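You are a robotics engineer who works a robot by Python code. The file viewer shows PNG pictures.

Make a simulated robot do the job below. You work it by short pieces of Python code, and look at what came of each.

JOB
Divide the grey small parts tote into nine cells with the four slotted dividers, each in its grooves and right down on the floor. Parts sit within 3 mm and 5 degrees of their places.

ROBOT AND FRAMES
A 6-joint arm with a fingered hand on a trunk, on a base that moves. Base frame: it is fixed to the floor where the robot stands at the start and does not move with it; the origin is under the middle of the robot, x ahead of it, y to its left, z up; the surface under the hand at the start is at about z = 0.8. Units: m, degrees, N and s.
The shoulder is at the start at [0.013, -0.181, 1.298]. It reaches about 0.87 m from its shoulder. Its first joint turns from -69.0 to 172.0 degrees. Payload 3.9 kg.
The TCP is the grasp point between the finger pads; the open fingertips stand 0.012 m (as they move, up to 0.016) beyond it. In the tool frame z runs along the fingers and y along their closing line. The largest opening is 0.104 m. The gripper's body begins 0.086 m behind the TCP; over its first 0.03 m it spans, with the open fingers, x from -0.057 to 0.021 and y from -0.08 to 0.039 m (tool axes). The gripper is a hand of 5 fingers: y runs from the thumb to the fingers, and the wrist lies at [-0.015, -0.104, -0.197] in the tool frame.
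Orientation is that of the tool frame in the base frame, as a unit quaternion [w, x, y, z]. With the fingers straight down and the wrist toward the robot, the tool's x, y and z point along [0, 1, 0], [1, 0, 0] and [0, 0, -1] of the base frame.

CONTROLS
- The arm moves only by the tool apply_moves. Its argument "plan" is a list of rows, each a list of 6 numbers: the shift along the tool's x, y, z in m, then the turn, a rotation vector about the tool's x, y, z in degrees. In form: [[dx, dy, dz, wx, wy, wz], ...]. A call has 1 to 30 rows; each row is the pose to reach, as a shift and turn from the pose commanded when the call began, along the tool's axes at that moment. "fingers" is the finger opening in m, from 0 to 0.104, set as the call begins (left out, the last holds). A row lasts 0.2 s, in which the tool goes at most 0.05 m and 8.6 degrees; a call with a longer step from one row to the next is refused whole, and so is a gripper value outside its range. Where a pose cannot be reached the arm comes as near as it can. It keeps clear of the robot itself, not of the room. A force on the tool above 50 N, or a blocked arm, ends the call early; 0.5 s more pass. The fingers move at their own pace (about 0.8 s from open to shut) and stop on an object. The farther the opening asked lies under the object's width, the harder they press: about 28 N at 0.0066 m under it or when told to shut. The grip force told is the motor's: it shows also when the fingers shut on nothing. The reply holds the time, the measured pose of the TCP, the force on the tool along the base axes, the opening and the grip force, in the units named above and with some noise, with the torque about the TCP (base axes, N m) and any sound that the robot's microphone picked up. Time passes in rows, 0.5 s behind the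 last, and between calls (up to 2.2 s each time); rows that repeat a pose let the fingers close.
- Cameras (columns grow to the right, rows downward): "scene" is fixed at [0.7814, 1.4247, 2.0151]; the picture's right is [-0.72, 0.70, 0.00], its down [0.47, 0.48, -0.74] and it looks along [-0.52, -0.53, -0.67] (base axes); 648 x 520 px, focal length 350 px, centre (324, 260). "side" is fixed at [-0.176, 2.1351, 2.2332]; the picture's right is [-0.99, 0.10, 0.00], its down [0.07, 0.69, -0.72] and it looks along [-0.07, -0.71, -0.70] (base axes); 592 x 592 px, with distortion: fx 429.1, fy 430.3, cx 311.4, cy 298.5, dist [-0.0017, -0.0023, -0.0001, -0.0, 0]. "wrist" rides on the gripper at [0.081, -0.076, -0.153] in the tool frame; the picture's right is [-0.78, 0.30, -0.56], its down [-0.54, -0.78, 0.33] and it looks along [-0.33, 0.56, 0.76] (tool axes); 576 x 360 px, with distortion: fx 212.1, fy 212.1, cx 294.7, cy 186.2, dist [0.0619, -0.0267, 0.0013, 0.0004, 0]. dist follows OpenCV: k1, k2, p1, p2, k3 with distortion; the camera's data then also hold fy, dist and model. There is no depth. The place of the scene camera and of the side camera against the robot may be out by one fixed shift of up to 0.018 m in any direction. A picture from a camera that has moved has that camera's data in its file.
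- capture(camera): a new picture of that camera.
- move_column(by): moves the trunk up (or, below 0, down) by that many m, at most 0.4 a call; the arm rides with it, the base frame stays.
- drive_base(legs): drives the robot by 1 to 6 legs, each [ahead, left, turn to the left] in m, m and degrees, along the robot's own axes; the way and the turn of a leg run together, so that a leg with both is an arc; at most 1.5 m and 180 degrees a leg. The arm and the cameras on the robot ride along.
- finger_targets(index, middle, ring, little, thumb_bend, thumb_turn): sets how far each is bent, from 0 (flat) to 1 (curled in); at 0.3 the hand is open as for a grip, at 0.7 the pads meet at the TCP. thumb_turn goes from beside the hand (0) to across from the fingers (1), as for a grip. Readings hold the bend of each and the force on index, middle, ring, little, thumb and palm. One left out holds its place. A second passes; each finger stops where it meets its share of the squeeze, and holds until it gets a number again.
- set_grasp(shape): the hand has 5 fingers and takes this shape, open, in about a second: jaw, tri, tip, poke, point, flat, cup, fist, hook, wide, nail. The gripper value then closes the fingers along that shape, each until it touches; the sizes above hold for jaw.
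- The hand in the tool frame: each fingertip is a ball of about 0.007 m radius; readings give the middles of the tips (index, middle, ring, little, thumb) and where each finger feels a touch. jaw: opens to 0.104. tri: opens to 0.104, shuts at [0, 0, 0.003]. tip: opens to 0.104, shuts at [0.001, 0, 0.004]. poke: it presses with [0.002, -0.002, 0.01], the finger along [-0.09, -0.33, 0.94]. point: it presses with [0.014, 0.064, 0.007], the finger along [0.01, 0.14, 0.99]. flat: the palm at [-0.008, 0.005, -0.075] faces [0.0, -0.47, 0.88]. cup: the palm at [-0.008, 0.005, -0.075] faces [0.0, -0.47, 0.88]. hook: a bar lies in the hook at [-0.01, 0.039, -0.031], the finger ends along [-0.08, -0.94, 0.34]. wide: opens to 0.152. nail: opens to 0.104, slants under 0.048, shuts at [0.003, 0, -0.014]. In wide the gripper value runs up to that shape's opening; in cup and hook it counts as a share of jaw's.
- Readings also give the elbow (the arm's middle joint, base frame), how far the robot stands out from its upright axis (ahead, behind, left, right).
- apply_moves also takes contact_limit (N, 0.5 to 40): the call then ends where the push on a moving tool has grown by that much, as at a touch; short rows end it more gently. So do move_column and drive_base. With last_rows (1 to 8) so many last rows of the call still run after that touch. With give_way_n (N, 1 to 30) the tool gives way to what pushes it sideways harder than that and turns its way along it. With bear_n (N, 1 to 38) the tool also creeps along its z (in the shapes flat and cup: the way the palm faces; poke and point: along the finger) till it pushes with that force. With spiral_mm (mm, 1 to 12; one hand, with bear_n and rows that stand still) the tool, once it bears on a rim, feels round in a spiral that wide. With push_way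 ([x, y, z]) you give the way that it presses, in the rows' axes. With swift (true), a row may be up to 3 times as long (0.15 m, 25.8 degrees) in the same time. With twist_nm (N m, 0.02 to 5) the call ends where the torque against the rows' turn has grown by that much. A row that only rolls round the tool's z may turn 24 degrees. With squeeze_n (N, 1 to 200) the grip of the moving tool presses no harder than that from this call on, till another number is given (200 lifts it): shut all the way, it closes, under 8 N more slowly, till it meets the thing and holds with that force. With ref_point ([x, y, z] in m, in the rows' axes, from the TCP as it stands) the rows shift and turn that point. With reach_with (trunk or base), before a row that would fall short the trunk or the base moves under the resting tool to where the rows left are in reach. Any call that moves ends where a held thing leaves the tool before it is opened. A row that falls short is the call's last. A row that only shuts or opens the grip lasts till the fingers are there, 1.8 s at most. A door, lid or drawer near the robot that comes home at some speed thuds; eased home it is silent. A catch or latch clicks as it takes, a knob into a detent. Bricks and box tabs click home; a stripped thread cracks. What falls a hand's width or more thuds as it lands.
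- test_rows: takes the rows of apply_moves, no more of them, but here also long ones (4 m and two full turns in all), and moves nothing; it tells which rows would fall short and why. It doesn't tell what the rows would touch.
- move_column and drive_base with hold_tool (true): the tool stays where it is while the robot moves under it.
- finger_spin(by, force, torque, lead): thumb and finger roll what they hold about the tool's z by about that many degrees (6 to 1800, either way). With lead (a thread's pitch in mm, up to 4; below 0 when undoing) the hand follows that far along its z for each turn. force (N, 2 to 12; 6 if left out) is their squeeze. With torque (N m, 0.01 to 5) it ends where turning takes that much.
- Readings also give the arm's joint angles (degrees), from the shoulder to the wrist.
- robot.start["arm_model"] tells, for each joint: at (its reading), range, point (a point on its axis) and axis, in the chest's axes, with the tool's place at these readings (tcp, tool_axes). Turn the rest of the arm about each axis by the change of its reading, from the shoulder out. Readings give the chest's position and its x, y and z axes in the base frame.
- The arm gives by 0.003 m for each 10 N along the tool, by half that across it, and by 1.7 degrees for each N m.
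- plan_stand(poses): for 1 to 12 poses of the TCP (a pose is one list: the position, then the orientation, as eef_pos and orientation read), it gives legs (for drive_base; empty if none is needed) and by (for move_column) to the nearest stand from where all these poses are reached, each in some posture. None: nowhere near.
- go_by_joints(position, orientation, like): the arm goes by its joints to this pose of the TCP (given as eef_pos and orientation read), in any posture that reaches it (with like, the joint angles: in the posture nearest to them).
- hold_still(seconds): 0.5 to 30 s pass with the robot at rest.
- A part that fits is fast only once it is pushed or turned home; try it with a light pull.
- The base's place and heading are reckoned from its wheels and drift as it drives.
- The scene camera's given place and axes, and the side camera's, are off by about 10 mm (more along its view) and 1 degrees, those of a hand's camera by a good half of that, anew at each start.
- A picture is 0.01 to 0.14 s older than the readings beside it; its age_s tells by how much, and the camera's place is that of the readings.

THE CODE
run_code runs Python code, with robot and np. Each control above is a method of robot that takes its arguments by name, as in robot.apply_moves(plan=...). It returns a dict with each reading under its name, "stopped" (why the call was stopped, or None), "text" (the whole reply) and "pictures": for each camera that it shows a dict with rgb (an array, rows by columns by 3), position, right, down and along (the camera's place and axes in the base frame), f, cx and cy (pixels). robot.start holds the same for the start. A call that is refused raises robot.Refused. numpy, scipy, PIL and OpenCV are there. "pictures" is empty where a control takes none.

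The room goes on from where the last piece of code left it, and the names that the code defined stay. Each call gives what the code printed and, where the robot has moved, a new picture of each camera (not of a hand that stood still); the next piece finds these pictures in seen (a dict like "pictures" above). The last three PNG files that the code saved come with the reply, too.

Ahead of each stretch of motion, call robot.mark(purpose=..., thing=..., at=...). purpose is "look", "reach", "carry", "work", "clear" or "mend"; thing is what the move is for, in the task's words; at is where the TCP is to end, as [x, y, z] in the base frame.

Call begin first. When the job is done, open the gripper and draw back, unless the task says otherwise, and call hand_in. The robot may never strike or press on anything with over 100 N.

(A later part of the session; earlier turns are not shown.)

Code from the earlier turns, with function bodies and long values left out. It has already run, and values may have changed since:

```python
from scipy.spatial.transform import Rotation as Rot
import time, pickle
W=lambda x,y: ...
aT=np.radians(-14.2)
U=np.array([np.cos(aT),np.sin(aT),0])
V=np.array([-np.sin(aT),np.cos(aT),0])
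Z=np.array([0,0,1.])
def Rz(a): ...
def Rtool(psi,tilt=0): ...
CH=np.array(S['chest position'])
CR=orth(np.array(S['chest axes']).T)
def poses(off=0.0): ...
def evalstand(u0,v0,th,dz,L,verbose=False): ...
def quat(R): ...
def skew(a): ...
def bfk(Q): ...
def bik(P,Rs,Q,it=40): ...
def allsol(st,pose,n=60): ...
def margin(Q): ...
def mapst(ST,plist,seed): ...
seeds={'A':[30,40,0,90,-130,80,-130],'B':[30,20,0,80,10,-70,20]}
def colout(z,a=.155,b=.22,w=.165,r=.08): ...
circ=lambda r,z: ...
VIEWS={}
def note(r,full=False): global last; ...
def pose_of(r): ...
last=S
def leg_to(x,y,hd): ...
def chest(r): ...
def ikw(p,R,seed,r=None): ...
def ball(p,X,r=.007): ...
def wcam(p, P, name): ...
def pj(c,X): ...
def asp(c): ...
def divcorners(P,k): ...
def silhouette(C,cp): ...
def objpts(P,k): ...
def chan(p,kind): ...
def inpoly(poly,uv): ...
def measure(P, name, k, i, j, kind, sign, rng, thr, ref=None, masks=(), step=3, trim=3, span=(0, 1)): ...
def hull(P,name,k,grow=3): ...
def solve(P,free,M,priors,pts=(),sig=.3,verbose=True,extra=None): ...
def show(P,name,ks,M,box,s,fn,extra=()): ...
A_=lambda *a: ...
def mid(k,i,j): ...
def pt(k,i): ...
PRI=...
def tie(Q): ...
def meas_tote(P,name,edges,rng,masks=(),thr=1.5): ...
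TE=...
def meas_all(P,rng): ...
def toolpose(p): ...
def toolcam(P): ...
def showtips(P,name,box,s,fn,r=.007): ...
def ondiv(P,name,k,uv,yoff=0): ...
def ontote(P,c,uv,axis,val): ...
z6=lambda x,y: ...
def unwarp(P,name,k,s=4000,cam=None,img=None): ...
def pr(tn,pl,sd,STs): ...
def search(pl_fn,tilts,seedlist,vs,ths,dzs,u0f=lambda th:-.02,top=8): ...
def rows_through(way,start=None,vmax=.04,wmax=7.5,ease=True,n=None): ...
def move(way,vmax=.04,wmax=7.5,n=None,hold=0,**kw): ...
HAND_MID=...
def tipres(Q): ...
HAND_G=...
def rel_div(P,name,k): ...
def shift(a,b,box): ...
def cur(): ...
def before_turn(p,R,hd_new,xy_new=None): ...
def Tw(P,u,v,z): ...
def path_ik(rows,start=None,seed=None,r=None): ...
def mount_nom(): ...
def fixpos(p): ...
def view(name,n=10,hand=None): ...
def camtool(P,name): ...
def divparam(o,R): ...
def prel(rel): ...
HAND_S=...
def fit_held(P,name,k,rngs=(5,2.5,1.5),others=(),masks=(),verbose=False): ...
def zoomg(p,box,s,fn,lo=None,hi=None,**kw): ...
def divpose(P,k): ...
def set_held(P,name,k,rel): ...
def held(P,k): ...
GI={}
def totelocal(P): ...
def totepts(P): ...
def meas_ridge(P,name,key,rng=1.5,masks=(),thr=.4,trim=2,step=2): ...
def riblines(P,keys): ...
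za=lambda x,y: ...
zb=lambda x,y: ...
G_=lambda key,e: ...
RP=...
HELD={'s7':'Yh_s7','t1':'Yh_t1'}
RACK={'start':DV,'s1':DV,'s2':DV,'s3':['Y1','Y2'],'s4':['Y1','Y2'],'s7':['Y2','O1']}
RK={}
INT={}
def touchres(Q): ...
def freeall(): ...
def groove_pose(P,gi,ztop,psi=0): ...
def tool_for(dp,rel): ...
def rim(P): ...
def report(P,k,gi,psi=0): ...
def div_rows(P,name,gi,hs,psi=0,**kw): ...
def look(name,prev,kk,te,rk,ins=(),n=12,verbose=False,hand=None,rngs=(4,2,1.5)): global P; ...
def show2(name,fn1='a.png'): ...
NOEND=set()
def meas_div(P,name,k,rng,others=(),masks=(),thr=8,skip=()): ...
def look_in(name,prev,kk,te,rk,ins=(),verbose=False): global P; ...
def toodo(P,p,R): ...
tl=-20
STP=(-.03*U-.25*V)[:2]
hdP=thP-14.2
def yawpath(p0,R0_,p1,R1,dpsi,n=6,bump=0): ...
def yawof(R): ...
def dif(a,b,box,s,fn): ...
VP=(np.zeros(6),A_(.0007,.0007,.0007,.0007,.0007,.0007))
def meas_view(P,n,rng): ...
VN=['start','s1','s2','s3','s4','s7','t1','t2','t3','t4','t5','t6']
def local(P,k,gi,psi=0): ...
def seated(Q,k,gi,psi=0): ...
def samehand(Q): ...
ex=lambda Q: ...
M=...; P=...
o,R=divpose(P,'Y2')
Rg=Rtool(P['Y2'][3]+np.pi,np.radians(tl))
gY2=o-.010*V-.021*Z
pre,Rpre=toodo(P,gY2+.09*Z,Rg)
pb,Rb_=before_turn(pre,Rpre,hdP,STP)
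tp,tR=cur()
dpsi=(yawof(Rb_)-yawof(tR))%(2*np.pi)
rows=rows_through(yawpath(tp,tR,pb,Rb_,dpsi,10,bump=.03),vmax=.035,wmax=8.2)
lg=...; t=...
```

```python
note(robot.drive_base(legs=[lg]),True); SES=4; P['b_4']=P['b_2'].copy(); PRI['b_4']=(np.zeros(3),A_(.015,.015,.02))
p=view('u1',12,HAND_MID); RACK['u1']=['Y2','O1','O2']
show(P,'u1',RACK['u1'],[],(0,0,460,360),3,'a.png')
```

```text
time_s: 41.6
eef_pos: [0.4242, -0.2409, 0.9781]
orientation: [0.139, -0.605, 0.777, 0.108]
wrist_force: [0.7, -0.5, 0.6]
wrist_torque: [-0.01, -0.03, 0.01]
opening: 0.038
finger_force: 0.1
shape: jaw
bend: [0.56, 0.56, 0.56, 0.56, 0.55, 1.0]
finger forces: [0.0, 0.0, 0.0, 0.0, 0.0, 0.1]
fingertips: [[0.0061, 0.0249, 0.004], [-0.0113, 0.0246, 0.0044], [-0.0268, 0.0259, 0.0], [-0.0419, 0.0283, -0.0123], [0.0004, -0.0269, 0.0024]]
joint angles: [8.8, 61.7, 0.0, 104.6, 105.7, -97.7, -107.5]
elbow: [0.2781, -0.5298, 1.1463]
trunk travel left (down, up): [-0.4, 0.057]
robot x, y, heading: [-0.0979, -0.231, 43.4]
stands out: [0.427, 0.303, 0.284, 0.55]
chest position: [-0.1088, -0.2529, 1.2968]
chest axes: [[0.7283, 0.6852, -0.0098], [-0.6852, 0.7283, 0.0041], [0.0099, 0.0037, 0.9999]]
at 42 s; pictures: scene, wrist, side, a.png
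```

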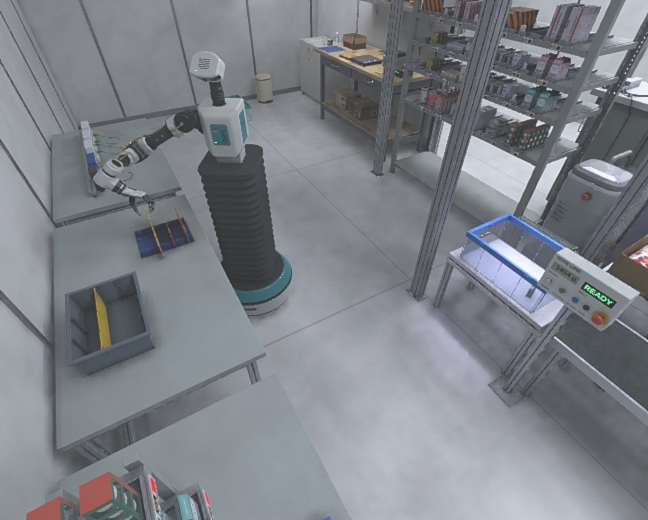

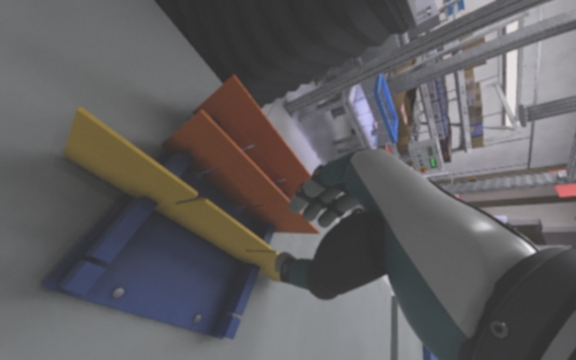

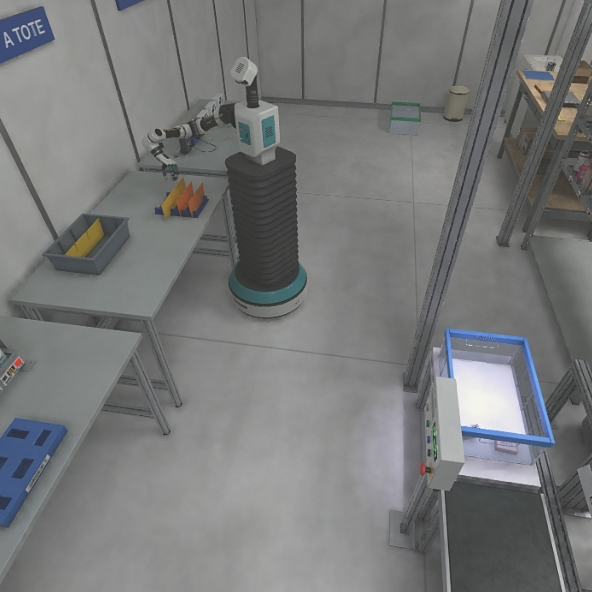

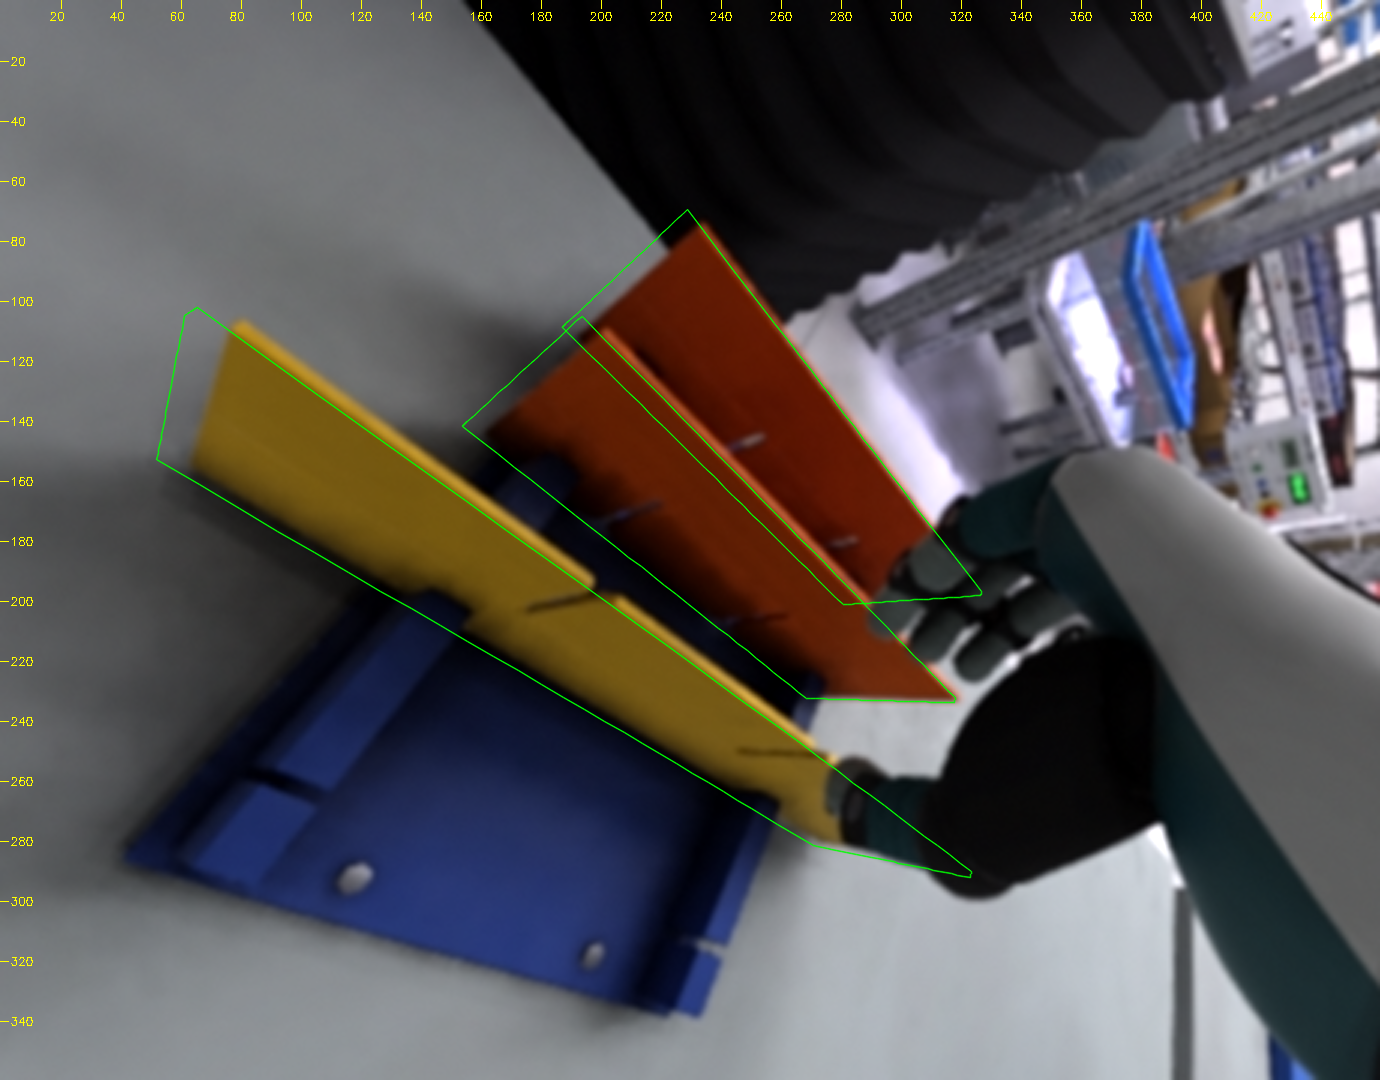

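```python
pts=[('u1',mid('Y2',0,2),W(238,322),1),('u1',pt('Y2',3),W(190,468),1.5),('u1',mid('O1',0,2),W(607,329),1),('u1',mid('O2',0,2),W(705,224),1),('u1',mid('O1',4,6),W(958,700),1)]
P=solve(P,['b_4'],[],PRI,pts,verbose=False)
for rng in(3,1.5):
    M=meas_view(P,'u1',rng); P=solve(P,['b_4','v_u1'],M,PRI,verbose=rng<2)
print('O1',ondiv(P,'u1','O1',[W(655,505),W(778,617)])); print('O2',ondiv(P,'u1','O2',[W(755,440),W(848,541)])); print('Y2',ondiv(P,'u1','Y2',[W(545,606),W(750,751)]))
show(P,'u1',RACK['u1'],M,(40,50,340,300),4,'a.png')
```

```text
u1 Y2 0 4 77 med 0.42 sd 0.30 | u1 Y2 2 3 14 med 0.56 sd 0.20 | u1 Y2 3 7 40 med -0.01 sd 0.14 | u1 Y2 6 7 1 med -0.20 sd 0.00 | u1 O1 0 1 10 med -0.79 sd 0.05 | u1 O1 6 7 11 med -0.33 sd 0.11 | u1 O2 0 1 16 med -0.75 sd 0.30 | u1 O2 0 4 39 med -0.34 sd 0.19 | 
pts []
b_4 [ 0.0031 -0.0049  0.0019] +- [0.0007 0.0009 0.0011]
v_u1 [ 0.     -0.     -0.0002 -0.0001  0.0004  0.    ] +- [0.0007 0.0007 0.0003 0.0007 0.0006 0.0007]
O1 [[-0.0534  0.      0.0594]
 [ 0.0332  0.      0.0621]]
O2 [[-0.0282  0.      0.0618]
 [ 0.0559 -0.      0.0612]]
Y2 [[-0.0733  0.      0.0385]
 [ 0.0375 -0.      0.0455]]
at 42 s; pictures: a.png
```

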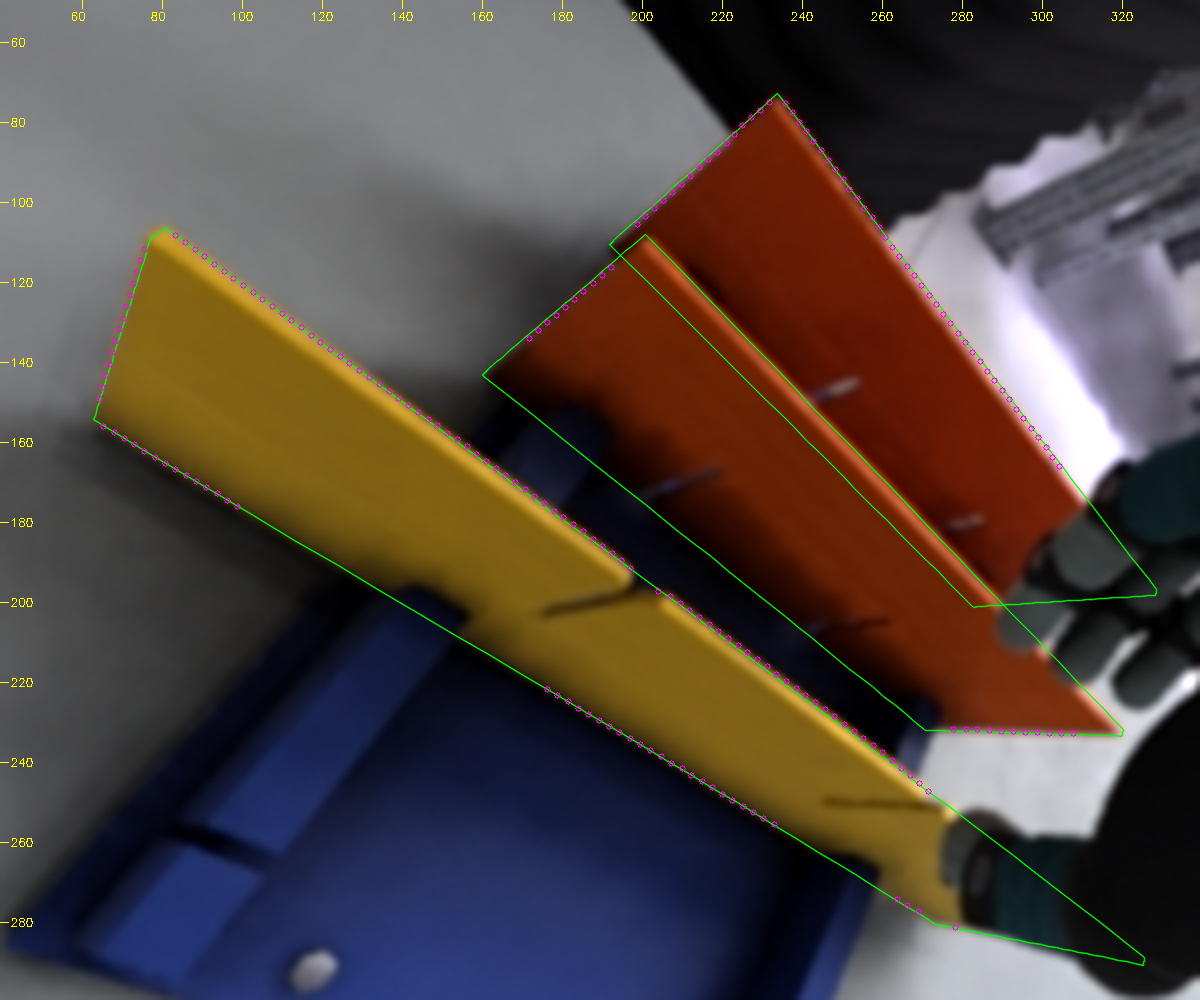

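```python
VN.append('u1')
M=[m for n in VN for m in meas_view(P,n,1.5)]; P=solve(P,freeall()+['Ya','fl'],M,PRI,RP[:8],extra=ex,verbose=False)
for k in['mt','mr','df','Ly','Lo','Hy','Ho','tap','Td','TH','G','fl','b_4','Y2','O1','O2']: print(k,P[k].round(4))
Q=solve(P,['fl'],[m for m in M if m['name']=='u1'],PRI,extra=ex)
def grasp_pose(P,k,flip,tilt,xo,depth,yaw=4.,y=-.002):
    o,R=divpose(P,k); Rd=Rtool(P[k][3]+(np.pi if flip else 0))
    Rt=Rd@Rot.from_rotvec([0,np.radians(tilt),0]).as_matrix()@Rz(-np.radians(yaw))
    return o+xo*Rd[:,0]+depth*Rd[:,2]-y*Rd[:,1],Rt,Rd
gp,gR,Rd=grasp_pose(P,'Y2',True,tl,.012,.031)
st=camtool(P,'u1'); rows=rows_through([(gp+.05*Z,gR),(gp,gR)],start=st,vmax=.025); print(np.round(rows,4)); print(path_ik(rows)[-1],robot.test_rows(plan=rows)['text'])
note(robot.apply_moves(plan=rows))
def look_rack(name,ks):
    global P
    p=view(name,12,HAND_G); RACK[name]=ks; PRI['v_'+name]=(np.zeros(6),A_(.002,.002,.002,.001,.001,.001))
    for rng in(4,2,1.5):
        M=meas_view(P,name,rng); P=solve(P,['v_'+name],M,PRI,verbose=rng<2)
    PRI['v_'+name]=VP; tp,tR=camtool(P,name); d=tR.T@(gp-tp); print('to grasp, tool frame',(d*1000).round(1),np.degrees(Rot.from_matrix(tR.T@gR).as_rotvec()).round(2)); return M,d
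M,d=look_rack('u2',['Y2','O1','O2']); show(P,'u2',RACK['u2'],M,(0,0,460,360),3,'a.png')
```

```text
mt [ 0.0004 -0.003   0.0015]
mr [0.0091 0.0054 0.0118]
df [0.0007]
Ly [0.1707]
Lo [0.1209]
Hy [0.1039]
Ho [0.103]
tap [0.0073]
Td [0.1363 0.1872 0.014  0.1174 0.1692 0.006 ]
TH [0.1153]
G [ 0.0292 -0.0561  0.0752 -0.035 ]
fl [0.0065]
b_4 [ 0.0033 -0.0042 -0.0001]
Y2 [ 0.4269 -0.2283  0.9099 -0.2475  0.0013  0.    ]
O1 [ 0.359  -0.2113  0.9098 -0.2473  0.0029  0.0041]
O2 [ 2.909e-01 -1.937e-01  9.095e-01 -2.465e-01  8.600e-03  4.000e-04]
u1 Y2 0 4 77 med 0.16 sd 0.24 | u1 Y2 2 3 14 med 0.00 sd 0.06 | u1 Y2 3 7 40 med 0.11 sd 0.14 | u1 Y2 6 7 1 med 0.14 sd 0.00 | u1 O1 0 1 10 med -0.01 sd 0.05 | u1 O1 6 7 11 med -0.04 sd 0.11 | u1 O2 0 1 16 med -0.10 sd 0.27 | u1 O2 0 4 39 med -0.15 sd 0.23 | 
pts []
fl [0.0065] +- [0.0001]
[[ 3.3000e-03  1.5000e-03  1.2000e-02 -2.0100e-02  5.5300e-02 -1.0019e+00]
 [ 9.8000e-03  4.5000e-03  3.5900e-02 -6.0400e-02  1.6600e-01 -3.0058e+00]
 [ 1.7400e-02  6.0000e-03  5.9500e-02 -8.0400e-02  2.2110e-01 -4.0035e+00]
 [ 2.6100e-02  6.0000e-03  8.3000e-02 -8.0400e-02  2.2110e-01 -4.0035e+00]
 [ 3.0400e-02  6.0000e-03  9.4700e-02 -8.0400e-02  2.2110e-01 -4.0035e+00]]
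[   8.   46.   96.   87. -103. -120.    0.   12.] every row is in reach
fingertips at the last pose, as now bent (base frame): [[0.394, -0.235, 0.873], [0.397, -0.219, 0.879], [0.399, -0.205, 0.888], [0.398, -0.195, 0.904], [0.447, -0.239, 0.877]]
{'time_s': 43.0, 'eef_pos': [0.4177, -0.2345, 0.8789], 'orientation': [0.14, -0.632, 0.756, 0.102], 'wrist_force': [-0.6, -1.0, -1.0], 'wrist_torque': [0.0, -0.03, -0.01], 'opening': 0.038, 'finger_force': 0.1, 'finger forces': [0.0, 0.1, 0.0, 0.1, 0.1, 0.0], 'joint angles': [7.7, 45.8, 0.0, 96.6, 87.5, -103.1, -119.1], 'robot x, y, heading': [-0.0979, -0.231, 43.4], 'stopped': None}
u2 Y2 0 4 56 med -0.03 sd 0.19 | u2 Y2 2 3 37 med -0.09 sd 0.10 | u2 Y2 6 7 25 med 0.09 sd 0.17 | u2 O1 0 1 8 med -0.02 sd 0.07 | u2 O2 0 1 26 med 0.36 sd 0.26 | u2 O2 0 4 42 med 0.03 sd 0.17 | 
pts []
v_u2 [ 0.0005 -0.0006 -0.0008  0.001  -0.0001  0.001 ] +- [0.0002 0.0001 0.0002 0.0007 0.0008 0.0006]
to grasp, tool frame [-0.9 -2.  -0.8] [ 0.05 -0.07 -0.06]
at 43 s; pictures: scene, wrist, side, a.png
```

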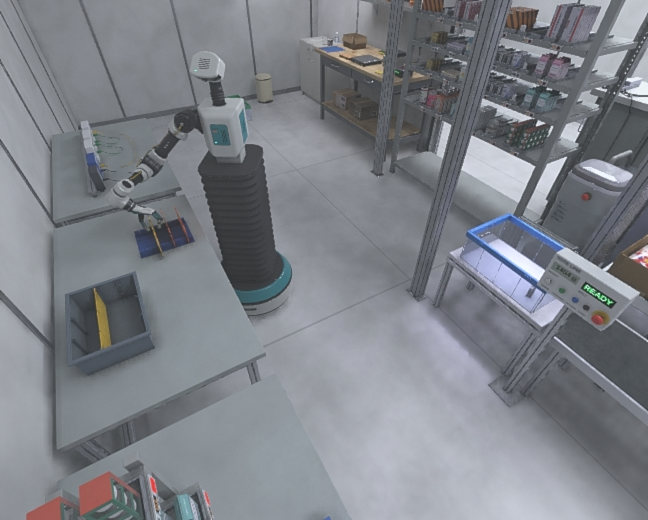

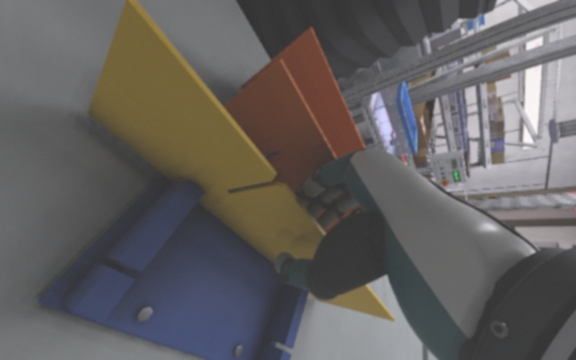

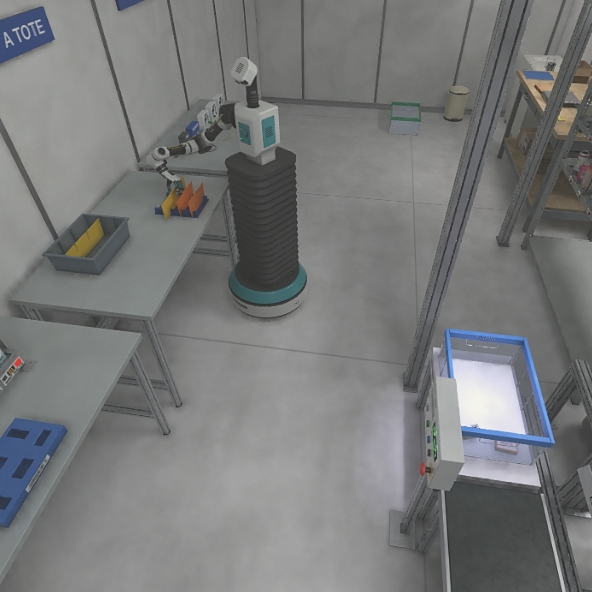

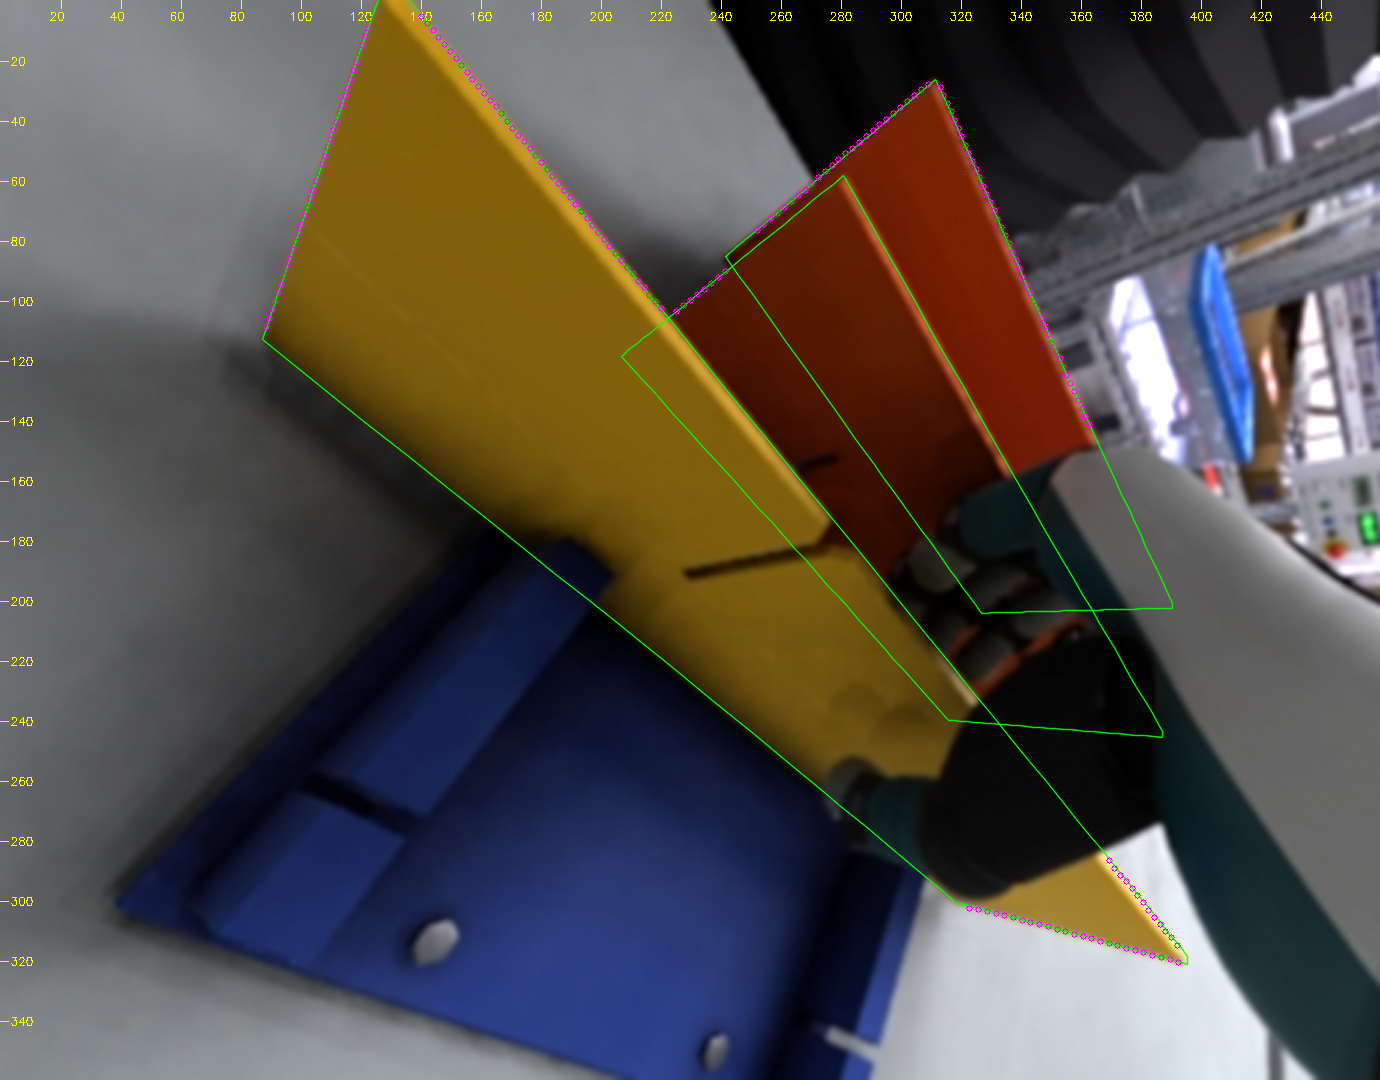

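```python
note(robot.apply_moves(plan=[[0,-.0015,0,0,0,0]]*7,fingers=0.0),True)
```

```text
time_s: 44.9
eef_pos: [0.4189, -0.236, 0.8793]
orientation: [0.139, -0.631, 0.756, 0.101]
wrist_force: [-1.0, 0.5, 0.9]
mean force: [-0.11, -0.02, 0.01]
wrist_torque: [0.01, -0.01, 0.01]
opening: 0.0065
finger_force: 28.1
shape: jaw
bend: [0.71, 0.71, 0.71, 0.71, 0.64, 1.0]
finger forces: [4.1, 2.3, 0.0, 0.0, 6.3, 0.0]
fingertips: [[0.0061, 0.0028, 0.0028], [-0.0116, 0.0017, 0.0037], [-0.0285, 0.0027, 0.0003], [-0.0421, 0.0042, -0.0115], [0.0006, -0.0112, 0.0008]]
touch: [[0.0054, -0.0019, 0.0033], [-0.0103, -0.0024, 0.0033], -, -, [-0.0006, -0.005, 0.0013]]
joint angles: [8.1, 45.7, 0.0, 96.1, 87.4, -103.4, -119.3]
elbow: [0.2474, -0.486, 1.0732]
joints allow a turn about the tool's z of: [90.0, -10.0]
trunk travel left (down, up): [-0.4, 0.057]
robot x, y, heading: [-0.0979, -0.231, 43.4]
stands out: [0.432, 0.303, 0.284, 0.52]
chest position: [-0.1097, -0.2517, 1.2969]
chest axes: [[0.7282, 0.6852, -0.0101], [-0.6853, 0.7283, 0.0035], [0.0097, 0.0043, 0.9999]]
at 45 s; pictures: scene, wrist, side
```

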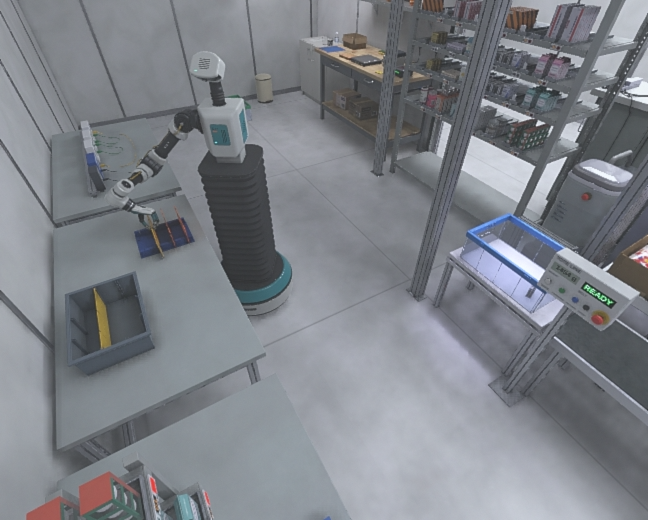

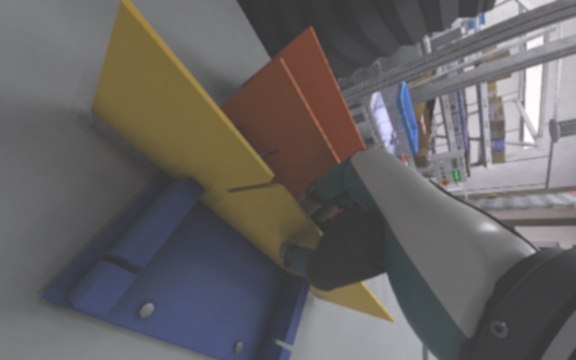

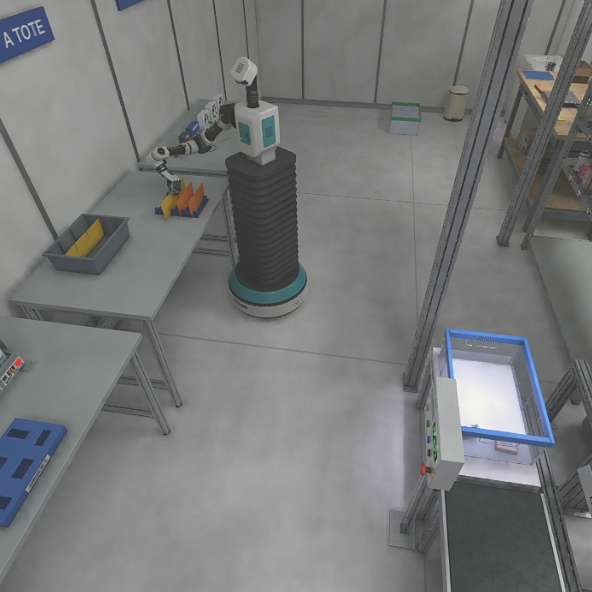

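```python
STT=(-.02*U+.36*V)[:2]; hdY2=36-14.2
relY2=(gR.T@(divpose(P,'Y2')[0]-gp),gR.T@Rd@Rz(0)); relY2=(relY2[0],Rz(np.radians(1.5))@relY2[1]); prel(relY2)
tgt=tool_for(groove_pose(P,1,rim(P)+.035+P['Hy'][0]),relY2)
pb,Rb_=before_turn(*toodo(P,*tgt),hdY2,STT)
tp,tR=cur(); up=(tp+.125*Z,tR); dpsi=-((yawof(tR)-yawof(Rb_))%(2*np.pi)); print(np.degrees(dpsi),pb)
rows=[[0]*6]+rows_through([up]+yawpath(*up,pb,Rb_,dpsi,10,bump=.005),vmax=.03,wmax=8.0); print(len(rows)); print(path_ik(rows)); t=robot.test_rows(plan=rows)['text']; print(t)
robot.mark(purpose='carry',thing='second yellow divider',at=(tgt[0]-.143*Z).round(3).tolist())
if t.startswith('every row'):
    note(robot.apply_moves(plan=rows),True)
    p=view('u3',12,HAND_S); k='Yh_u3'; set_held(P,'u3',k,relY2); show(P,'u3',[k],[],(0,0,460,360),3,'a.png')
```

```text
in hand: top middle [-21.7  -3.5 -25. ] rot [-0.96 19.98  5.44]
-157.10803470143222 [ 0.57688413 -0.09470225  1.02054735]
26
[[ 8.00e+00  4.60e+01  9.50e+01  8.80e+01 -1.03e+02 -1.20e+02  0.00e+00
   1.20e+01]
 [ 8.00e+00  4.80e+01  9.70e+01  9.00e+01 -1.03e+02 -1.18e+02  0.00e+00
   1.20e+01]
 [ 8.00e+00  5.20e+01  1.00e+02  9.50e+01 -1.03e+02 -1.15e+02  0.00e+00
   1.20e+01]
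 [ 9.00e+00  5.60e+01  1.03e+02  1.00e+02 -1.02e+02 -1.12e+02  0.00e+00
   1.30e+01]
 [ 1.00e+01  6.00e+01  1.05e+02  1.04e+02 -1.02e+02 -1.09e+02  0.00e+00
   1.30e+01]
 [ 1.10e+01  6.30e+01  1.06e+02  1.07e+02 -1.00e+02 -1.05e+02  0.00e+00
   1.50e+01]
 [ 1.00e+01  6.50e+01  1.07e+02  1.07e+02 -9.30e+01 -1.00e+02  0.00e+00
   2.00e+01]
 [ 8.00e+00  6.70e+01  1.09e+02  1.06e+02 -8.60e+01 -9.40e+01  0.00e+00
   1.80e+01]
 [ 6.00e+00  6.80e+01  1.10e+02  1.04e+02 -8.00e+01 -8.70e+01  0.00e+00
   1.70e+01]
 [ 5.00e+00  6.90e+01  1.12e+02  1.01e+02 -7.40e+01 -7.90e+01  0.00e+00
   1.60e+01]
 [ 4.00e+00  6.80e+01  1.14e+02  9.60e+01 -6.90e+01 -7.00e+01  0.00e+00
   1.70e+01]
 [ 4.00e+00  6.70e+01  1.16e+02  8.90e+01 -6.70e+01 -6.10e+01  0.00e+00
   1.80e+01]
 [ 5.00e+00  6.30e+01  1.17e+02  8.00e+01 -6.80e+01 -5.10e+01  0.00e+00
   2.20e+01]
 [ 7.00e+00  5.80e+01  1.18e+02  7.00e+01 -7.10e+01 -4.20e+01  1.00e-01
   2.60e+01]
 [ 9.00e+00  5.10e+01  1.18e+02  6.10e+01 -7.50e+01 -3.50e+01  0.00e+00
   2.60e+01]
 [ 1.20e+01  4.40e+01  1.18e+02  5.10e+01 -8.10e+01 -2.90e+01  0.00e+00
   2.60e+01]
 [ 1.50e+01  3.70e+01  1.17e+02  4.10e+01 -8.60e+01 -2.60e+01  0.00e+00
   2.70e+01]
 [ 1.90e+01  3.00e+01  1.15e+02  3.00e+01 -8.90e+01 -2.30e+01  0.00e+00
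   2.60e+01]
 [ 2.20e+01  2.40e+01  1.12e+02  2.00e+01 -9.20e+01 -2.00e+01  0.00e+00
   2.30e+01]
 [ 2.50e+01  1.90e+01  1.08e+02  1.00e+01 -9.30e+01 -1.70e+01  0.00e+00
   2.20e+01]
 [ 2.80e+01  1.50e+01  1.03e+02  2.00e+00 -9.30e+01 -1.40e+01  0.00e+00
   2.20e+01]
 [ 3.10e+01  1.10e+01  9.80e+01 -7.00e+00 -9.30e+01 -9.00e+00  0.00e+00
   2.20e+01]
 [ 3.40e+01  8.00e+00  9.30e+01 -1.40e+01 -9.20e+01 -3.00e+00  0.00e+00
   2.30e+01]
 [ 3.70e+01  6.00e+00  8.60e+01 -2.00e+01 -9.20e+01  3.00e+00  0.00e+00
   2.30e+01]
 [ 4.10e+01  5.00e+00  7.90e+01 -2.60e+01 -9.20e+01  1.10e+01  0.00e+00
   2.30e+01]
 [ 4.30e+01  4.00e+00  7.50e+01 -2.80e+01 -9.20e+01  1.40e+01  0.00e+00
   2.30e+01]]
every row is in reach
fingertips at the last pose, as now bent (base frame): [[0.581, -0.089, 1.016], [0.584, -0.105, 1.022], [0.588, -0.119, 1.03], [0.593, -0.127, 1.046], [0.569, -0.096, 1.02]]
time_s: 50.7
eef_pos: [0.5799, -0.0939, 1.0205]
orientation: [0.126, 0.615, 0.768, -0.123]
wrist_force: [-0.2, 0.2, -0.7]
wrist_torque: [0.0, 0.02, 0.02]
opening: 0.0
finger_force: 28.0
shape: jaw
bend: [0.71, 0.71, 0.72, 0.72, 0.66, 1.0]
finger forces: [15.8, 7.5, 1.2, 0.1, 24.3, 0.0]
fingertips: [[0.0061, 0.0029, 0.0036], [-0.0111, 0.0015, 0.0034], [-0.0264, -0.0012, 0.0002], [-0.0419, 0.0018, -0.0121], [0.0011, -0.0089, 0.0015]]
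touch: [[0.007, -0.0004, 0.0031], [-0.0099, -0.0044, 0.0036], [-0.026, -0.0063, -0.0012], -, [0.0003, -0.0049, 0.0015]]
joint angles: [43.1, 3.7, 0.0, 74.8, -28.8, -91.7, 14.4]
elbow: [0.2366, -0.2013, 1.0768]
joints allow a turn about the tool's z of: [70.0, -100.0]
trunk travel left (down, up): [-0.4, 0.057]
robot x, y, heading: [-0.0979, -0.231, 43.4]
stands out: [0.643, 0.303, 0.284, 0.408]
chest position: [-0.1086, -0.2505, 1.2978]
chest axes: [[0.7282, 0.6852, -0.0115], [-0.6852, 0.7283, 0.0024], [0.01, 0.0061, 0.9999]]
at 51 s; pictures: scene, wrist, side, a.png
```

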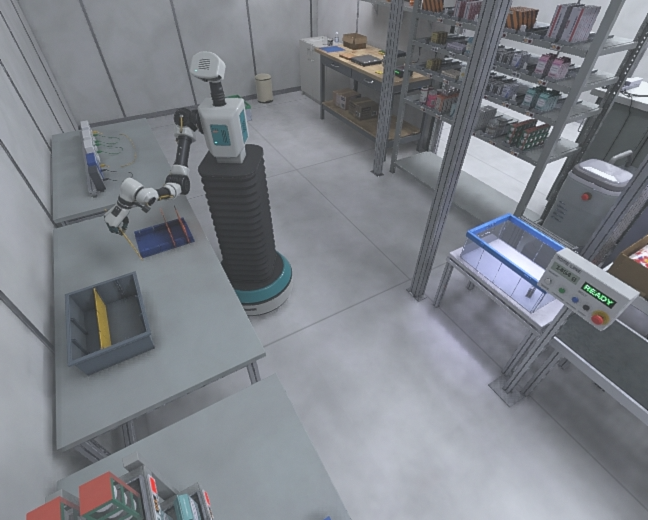

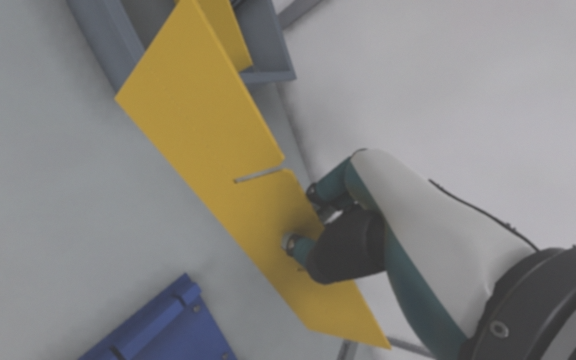

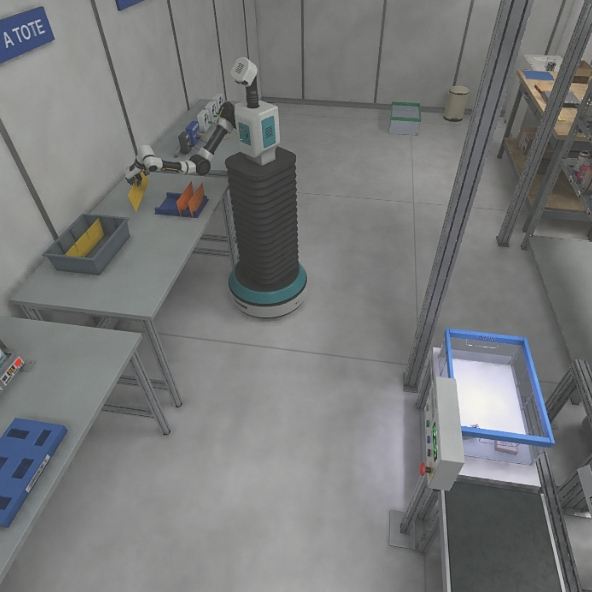

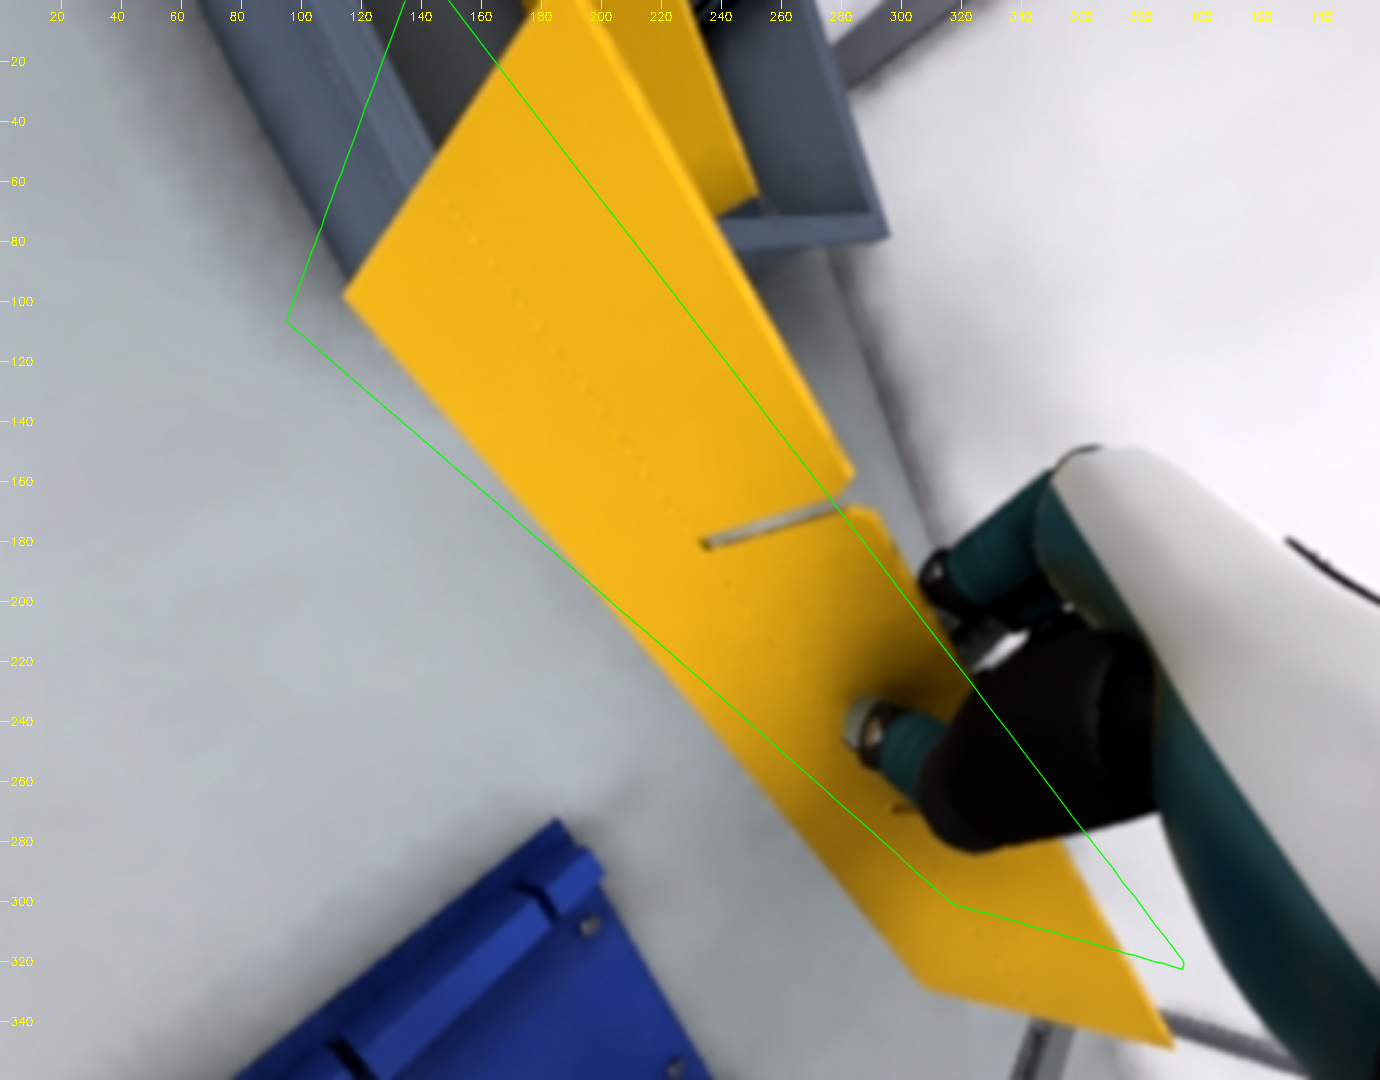

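```python
pts=[('u3',pt(k,5),W(342,296),1),('u3',pt(k,1),W(925,988),1),('u3',mid(k,0,2),W(1175,1050),1)]
P=solve(P,[k],[],PRI,pts,verbose=False,extra=lambda Q:(Q[k][:3]-relY2[0])/.004)
P,Mh=fit_held(P,'u3',k,masks=[np.array([(165,0),(260,0),(260,75),(225,75),(165,20)])],verbose=True); prel(held(P,k)); HELD['u3']=k
X=divcorners(P,k); print('corner z',X[:,2].round(4),'rim',rim(P))
show(P,'u3',[k],Mh,(0,0,460,360),3,'a.png')
tgt=tool_for(groove_pose(P,1,rim(P)+.005+P['Hy'][0]),held(P,k)); print(tgt[0]@U,tgt[0]@V,tgt[0][2],np.degrees(yawof(tgt[1])-aT),tgt[1][:,2])
ths=np.arange(25,60,3); Ru=Rz(-aT)@tgt[1]
def mapR(ST,plist,seed):
    ST=np.array(ST,float); Rb=Rot.from_rotvec(np.c_[0*ST[:,:2],np.radians(ST[:,2])]).as_matrix(); Q=np.tile(np.array(seed,float),(len(ST),1)); M=np.full(len(ST),99.); Qs=[]
    for p,R in plist:
        p=Rz(-aT)@p; Pp=(np.einsum('nji,nj->ni',Rb,np.c_[p[0]-ST[:,0],p[1]-ST[:,1],p[2]-ST[:,3]])-CH)@CR
        Q,e,O=bik(Pp,CR.T@Rb.transpose(0,2,1)@Rz(-aT)@R,Q,40); m=margin(Q); m[e>5e-4]=-99; M=np.minimum(M,m); Qs.append(Q)
    return M,np.stack(Qs,1)
M_,Qs=mapR([(-.02,.36,th,0) for th in ths],[tgt,(tgt[0]-.115*Z,tgt[1])],seeds['B']); print(dict(zip(ths.tolist(),M_.round(0).tolist())))
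```

```text
u3 Yh_u3 0 1 27 med 0.06 sd 0.15 | u3 Yh_u3 1 5 99 med -0.05 sd 0.10 | u3 Yh_u3 2 6 63 med -0.03 sd 0.23 | u3 Yh_u3 4 5 30 med 0.01 sd 0.07 | 
pts []
Yh_u3 [-0.0216 -0.0041 -0.0237  0.1145  0.3612  0.2338] +- [0.0003 0.0004 0.0002 0.0033 0.0017 0.0014]
in hand: top middle [-21.6  -4.1 -23.7] rot [ 6.56 20.7  13.39]
corner z [1.0517 0.9483 1.0514 0.948  1.0495 0.9462 1.0492 0.9459] rim 0.9126306039581906
0.6727447492220133 0.40552908731333254 0.9920057242505128 14.109233719937624 [ 0.06395658 -0.36354064 -0.92938031]
{25: 15.0, 28: 19.0, 31: 22.0, 34: 26.0, 37: 29.0, 40: 32.0, 43: 30.0, 46: 28.0, 49: 26.0, 52: 25.0, 55: 24.0, 58: 24.0}
at 51 s; pictures: a.png
```

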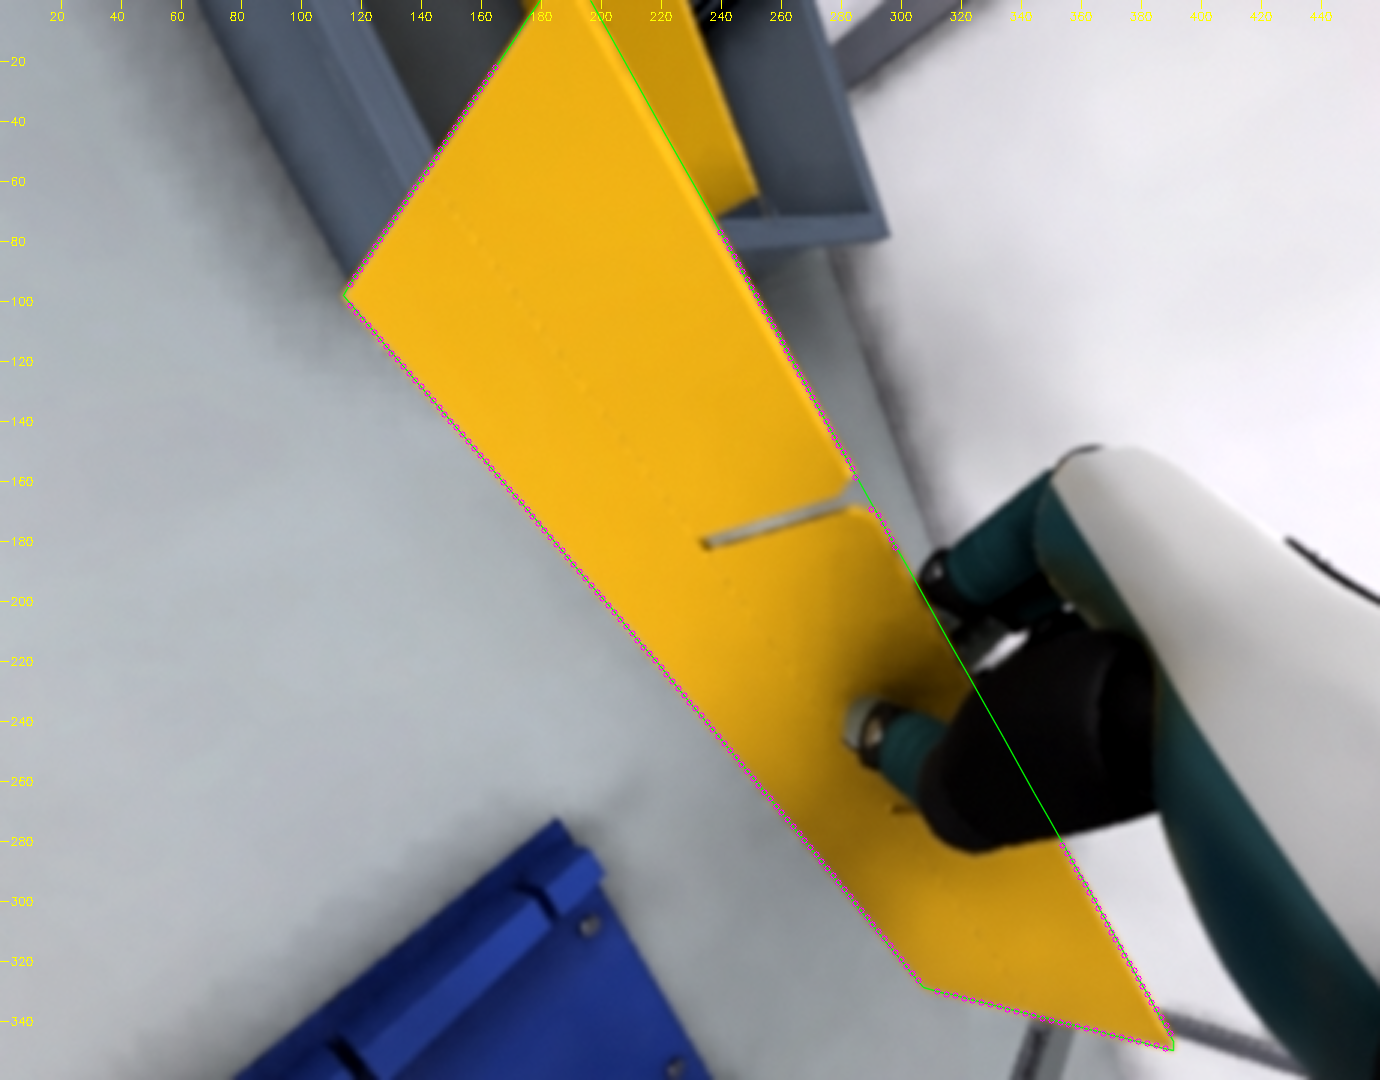

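```python
def arc_u(lg):
    bx,by,bh=last['robot x, y, heading']; us=[]
    for t in np.linspace(.01,1,11):
        a=np.radians(lg[2])*t; Vm=np.array([[np.sin(a),-(1-np.cos(a))],[1-np.cos(a),np.sin(a)]])/a; d=Rz(np.radians(bh))[:2,:2]@Vm@(np.array(lg[:2])*t); us.append((np.array([bx,by])+d)@U[:2])
    return np.round(us,3)
lg=leg_to(*(STT-P['b_4'][:2]*.5),hdY2); print(lg,arc_u(lg))
note(robot.drive_base(legs=[lg]),True); SES=5; P['b_5']=P['b_3'].copy(); PRI['b_5']=(np.zeros(3),A_(.015,.015,.02))
p=view('u4',12,HAND_S); k='Yh_u4'; HELD['u4']=k; set_held(P,'u4',k,held(P,'Yh_u3'))
show(P,'u4',[k,'T','Ya'],[],(0,0,460,360),3,'a.png',extra=riblines(P,[g for g in GI if g[1]<2]))
```

```text
[0.4580937352380971, 0.4079504609737086, -21.599999999999998] [-0.039 -0.048 -0.054 -0.058 -0.06  -0.059 -0.056 -0.051 -0.044 -0.034
 -0.022]
time_s: 54.5
eef_pos: [0.7438, 0.2333, 1.0211]
orientation: [0.101, 0.746, 0.642, -0.144]
wrist_force: [0.3, 0.0, -1.0]
wrist_torque: [0.01, -0.01, 0.0]
opening: 0.0
finger_force: 27.8
shape: jaw
bend: [0.71, 0.72, 0.72, 0.72, 0.66, 1.0]
finger forces: [16.1, 8.5, 0.7, 0.1, 25.3, 0.0]
fingertips: [[0.0054, 0.0023, 0.0043], [-0.0108, 0.0001, 0.005], [-0.0279, -0.0007, -0.0004], [-0.0419, 0.0018, -0.0121], [0.0011, -0.0089, 0.0015]]
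touch: [[0.0056, -0.0006, 0.0026], [-0.0096, -0.0041, 0.0028], [-0.0266, -0.0065, 0.0007], -, [0.0007, -0.0055, 0.0017]]
joint angles: [42.9, 3.8, 0.0, 75.1, -28.6, -91.7, 14.2]
elbow: [0.3856, 0.2583, 1.0743]
trunk travel left (down, up): [-0.4, 0.057]
robot x, y, heading: [0.0683, 0.3493, 21.8]
stands out: [0.641, 0.326, 0.284, 0.41]
chest position: [0.044, 0.3366, 1.2973]
chest axes: [[0.9269, 0.3752, -0.0104], [-0.3752, 0.9269, 0.0029], [0.0107, 0.0012, 0.9999]]
at 54 s; pictures: scene, wrist, side, a.png
```

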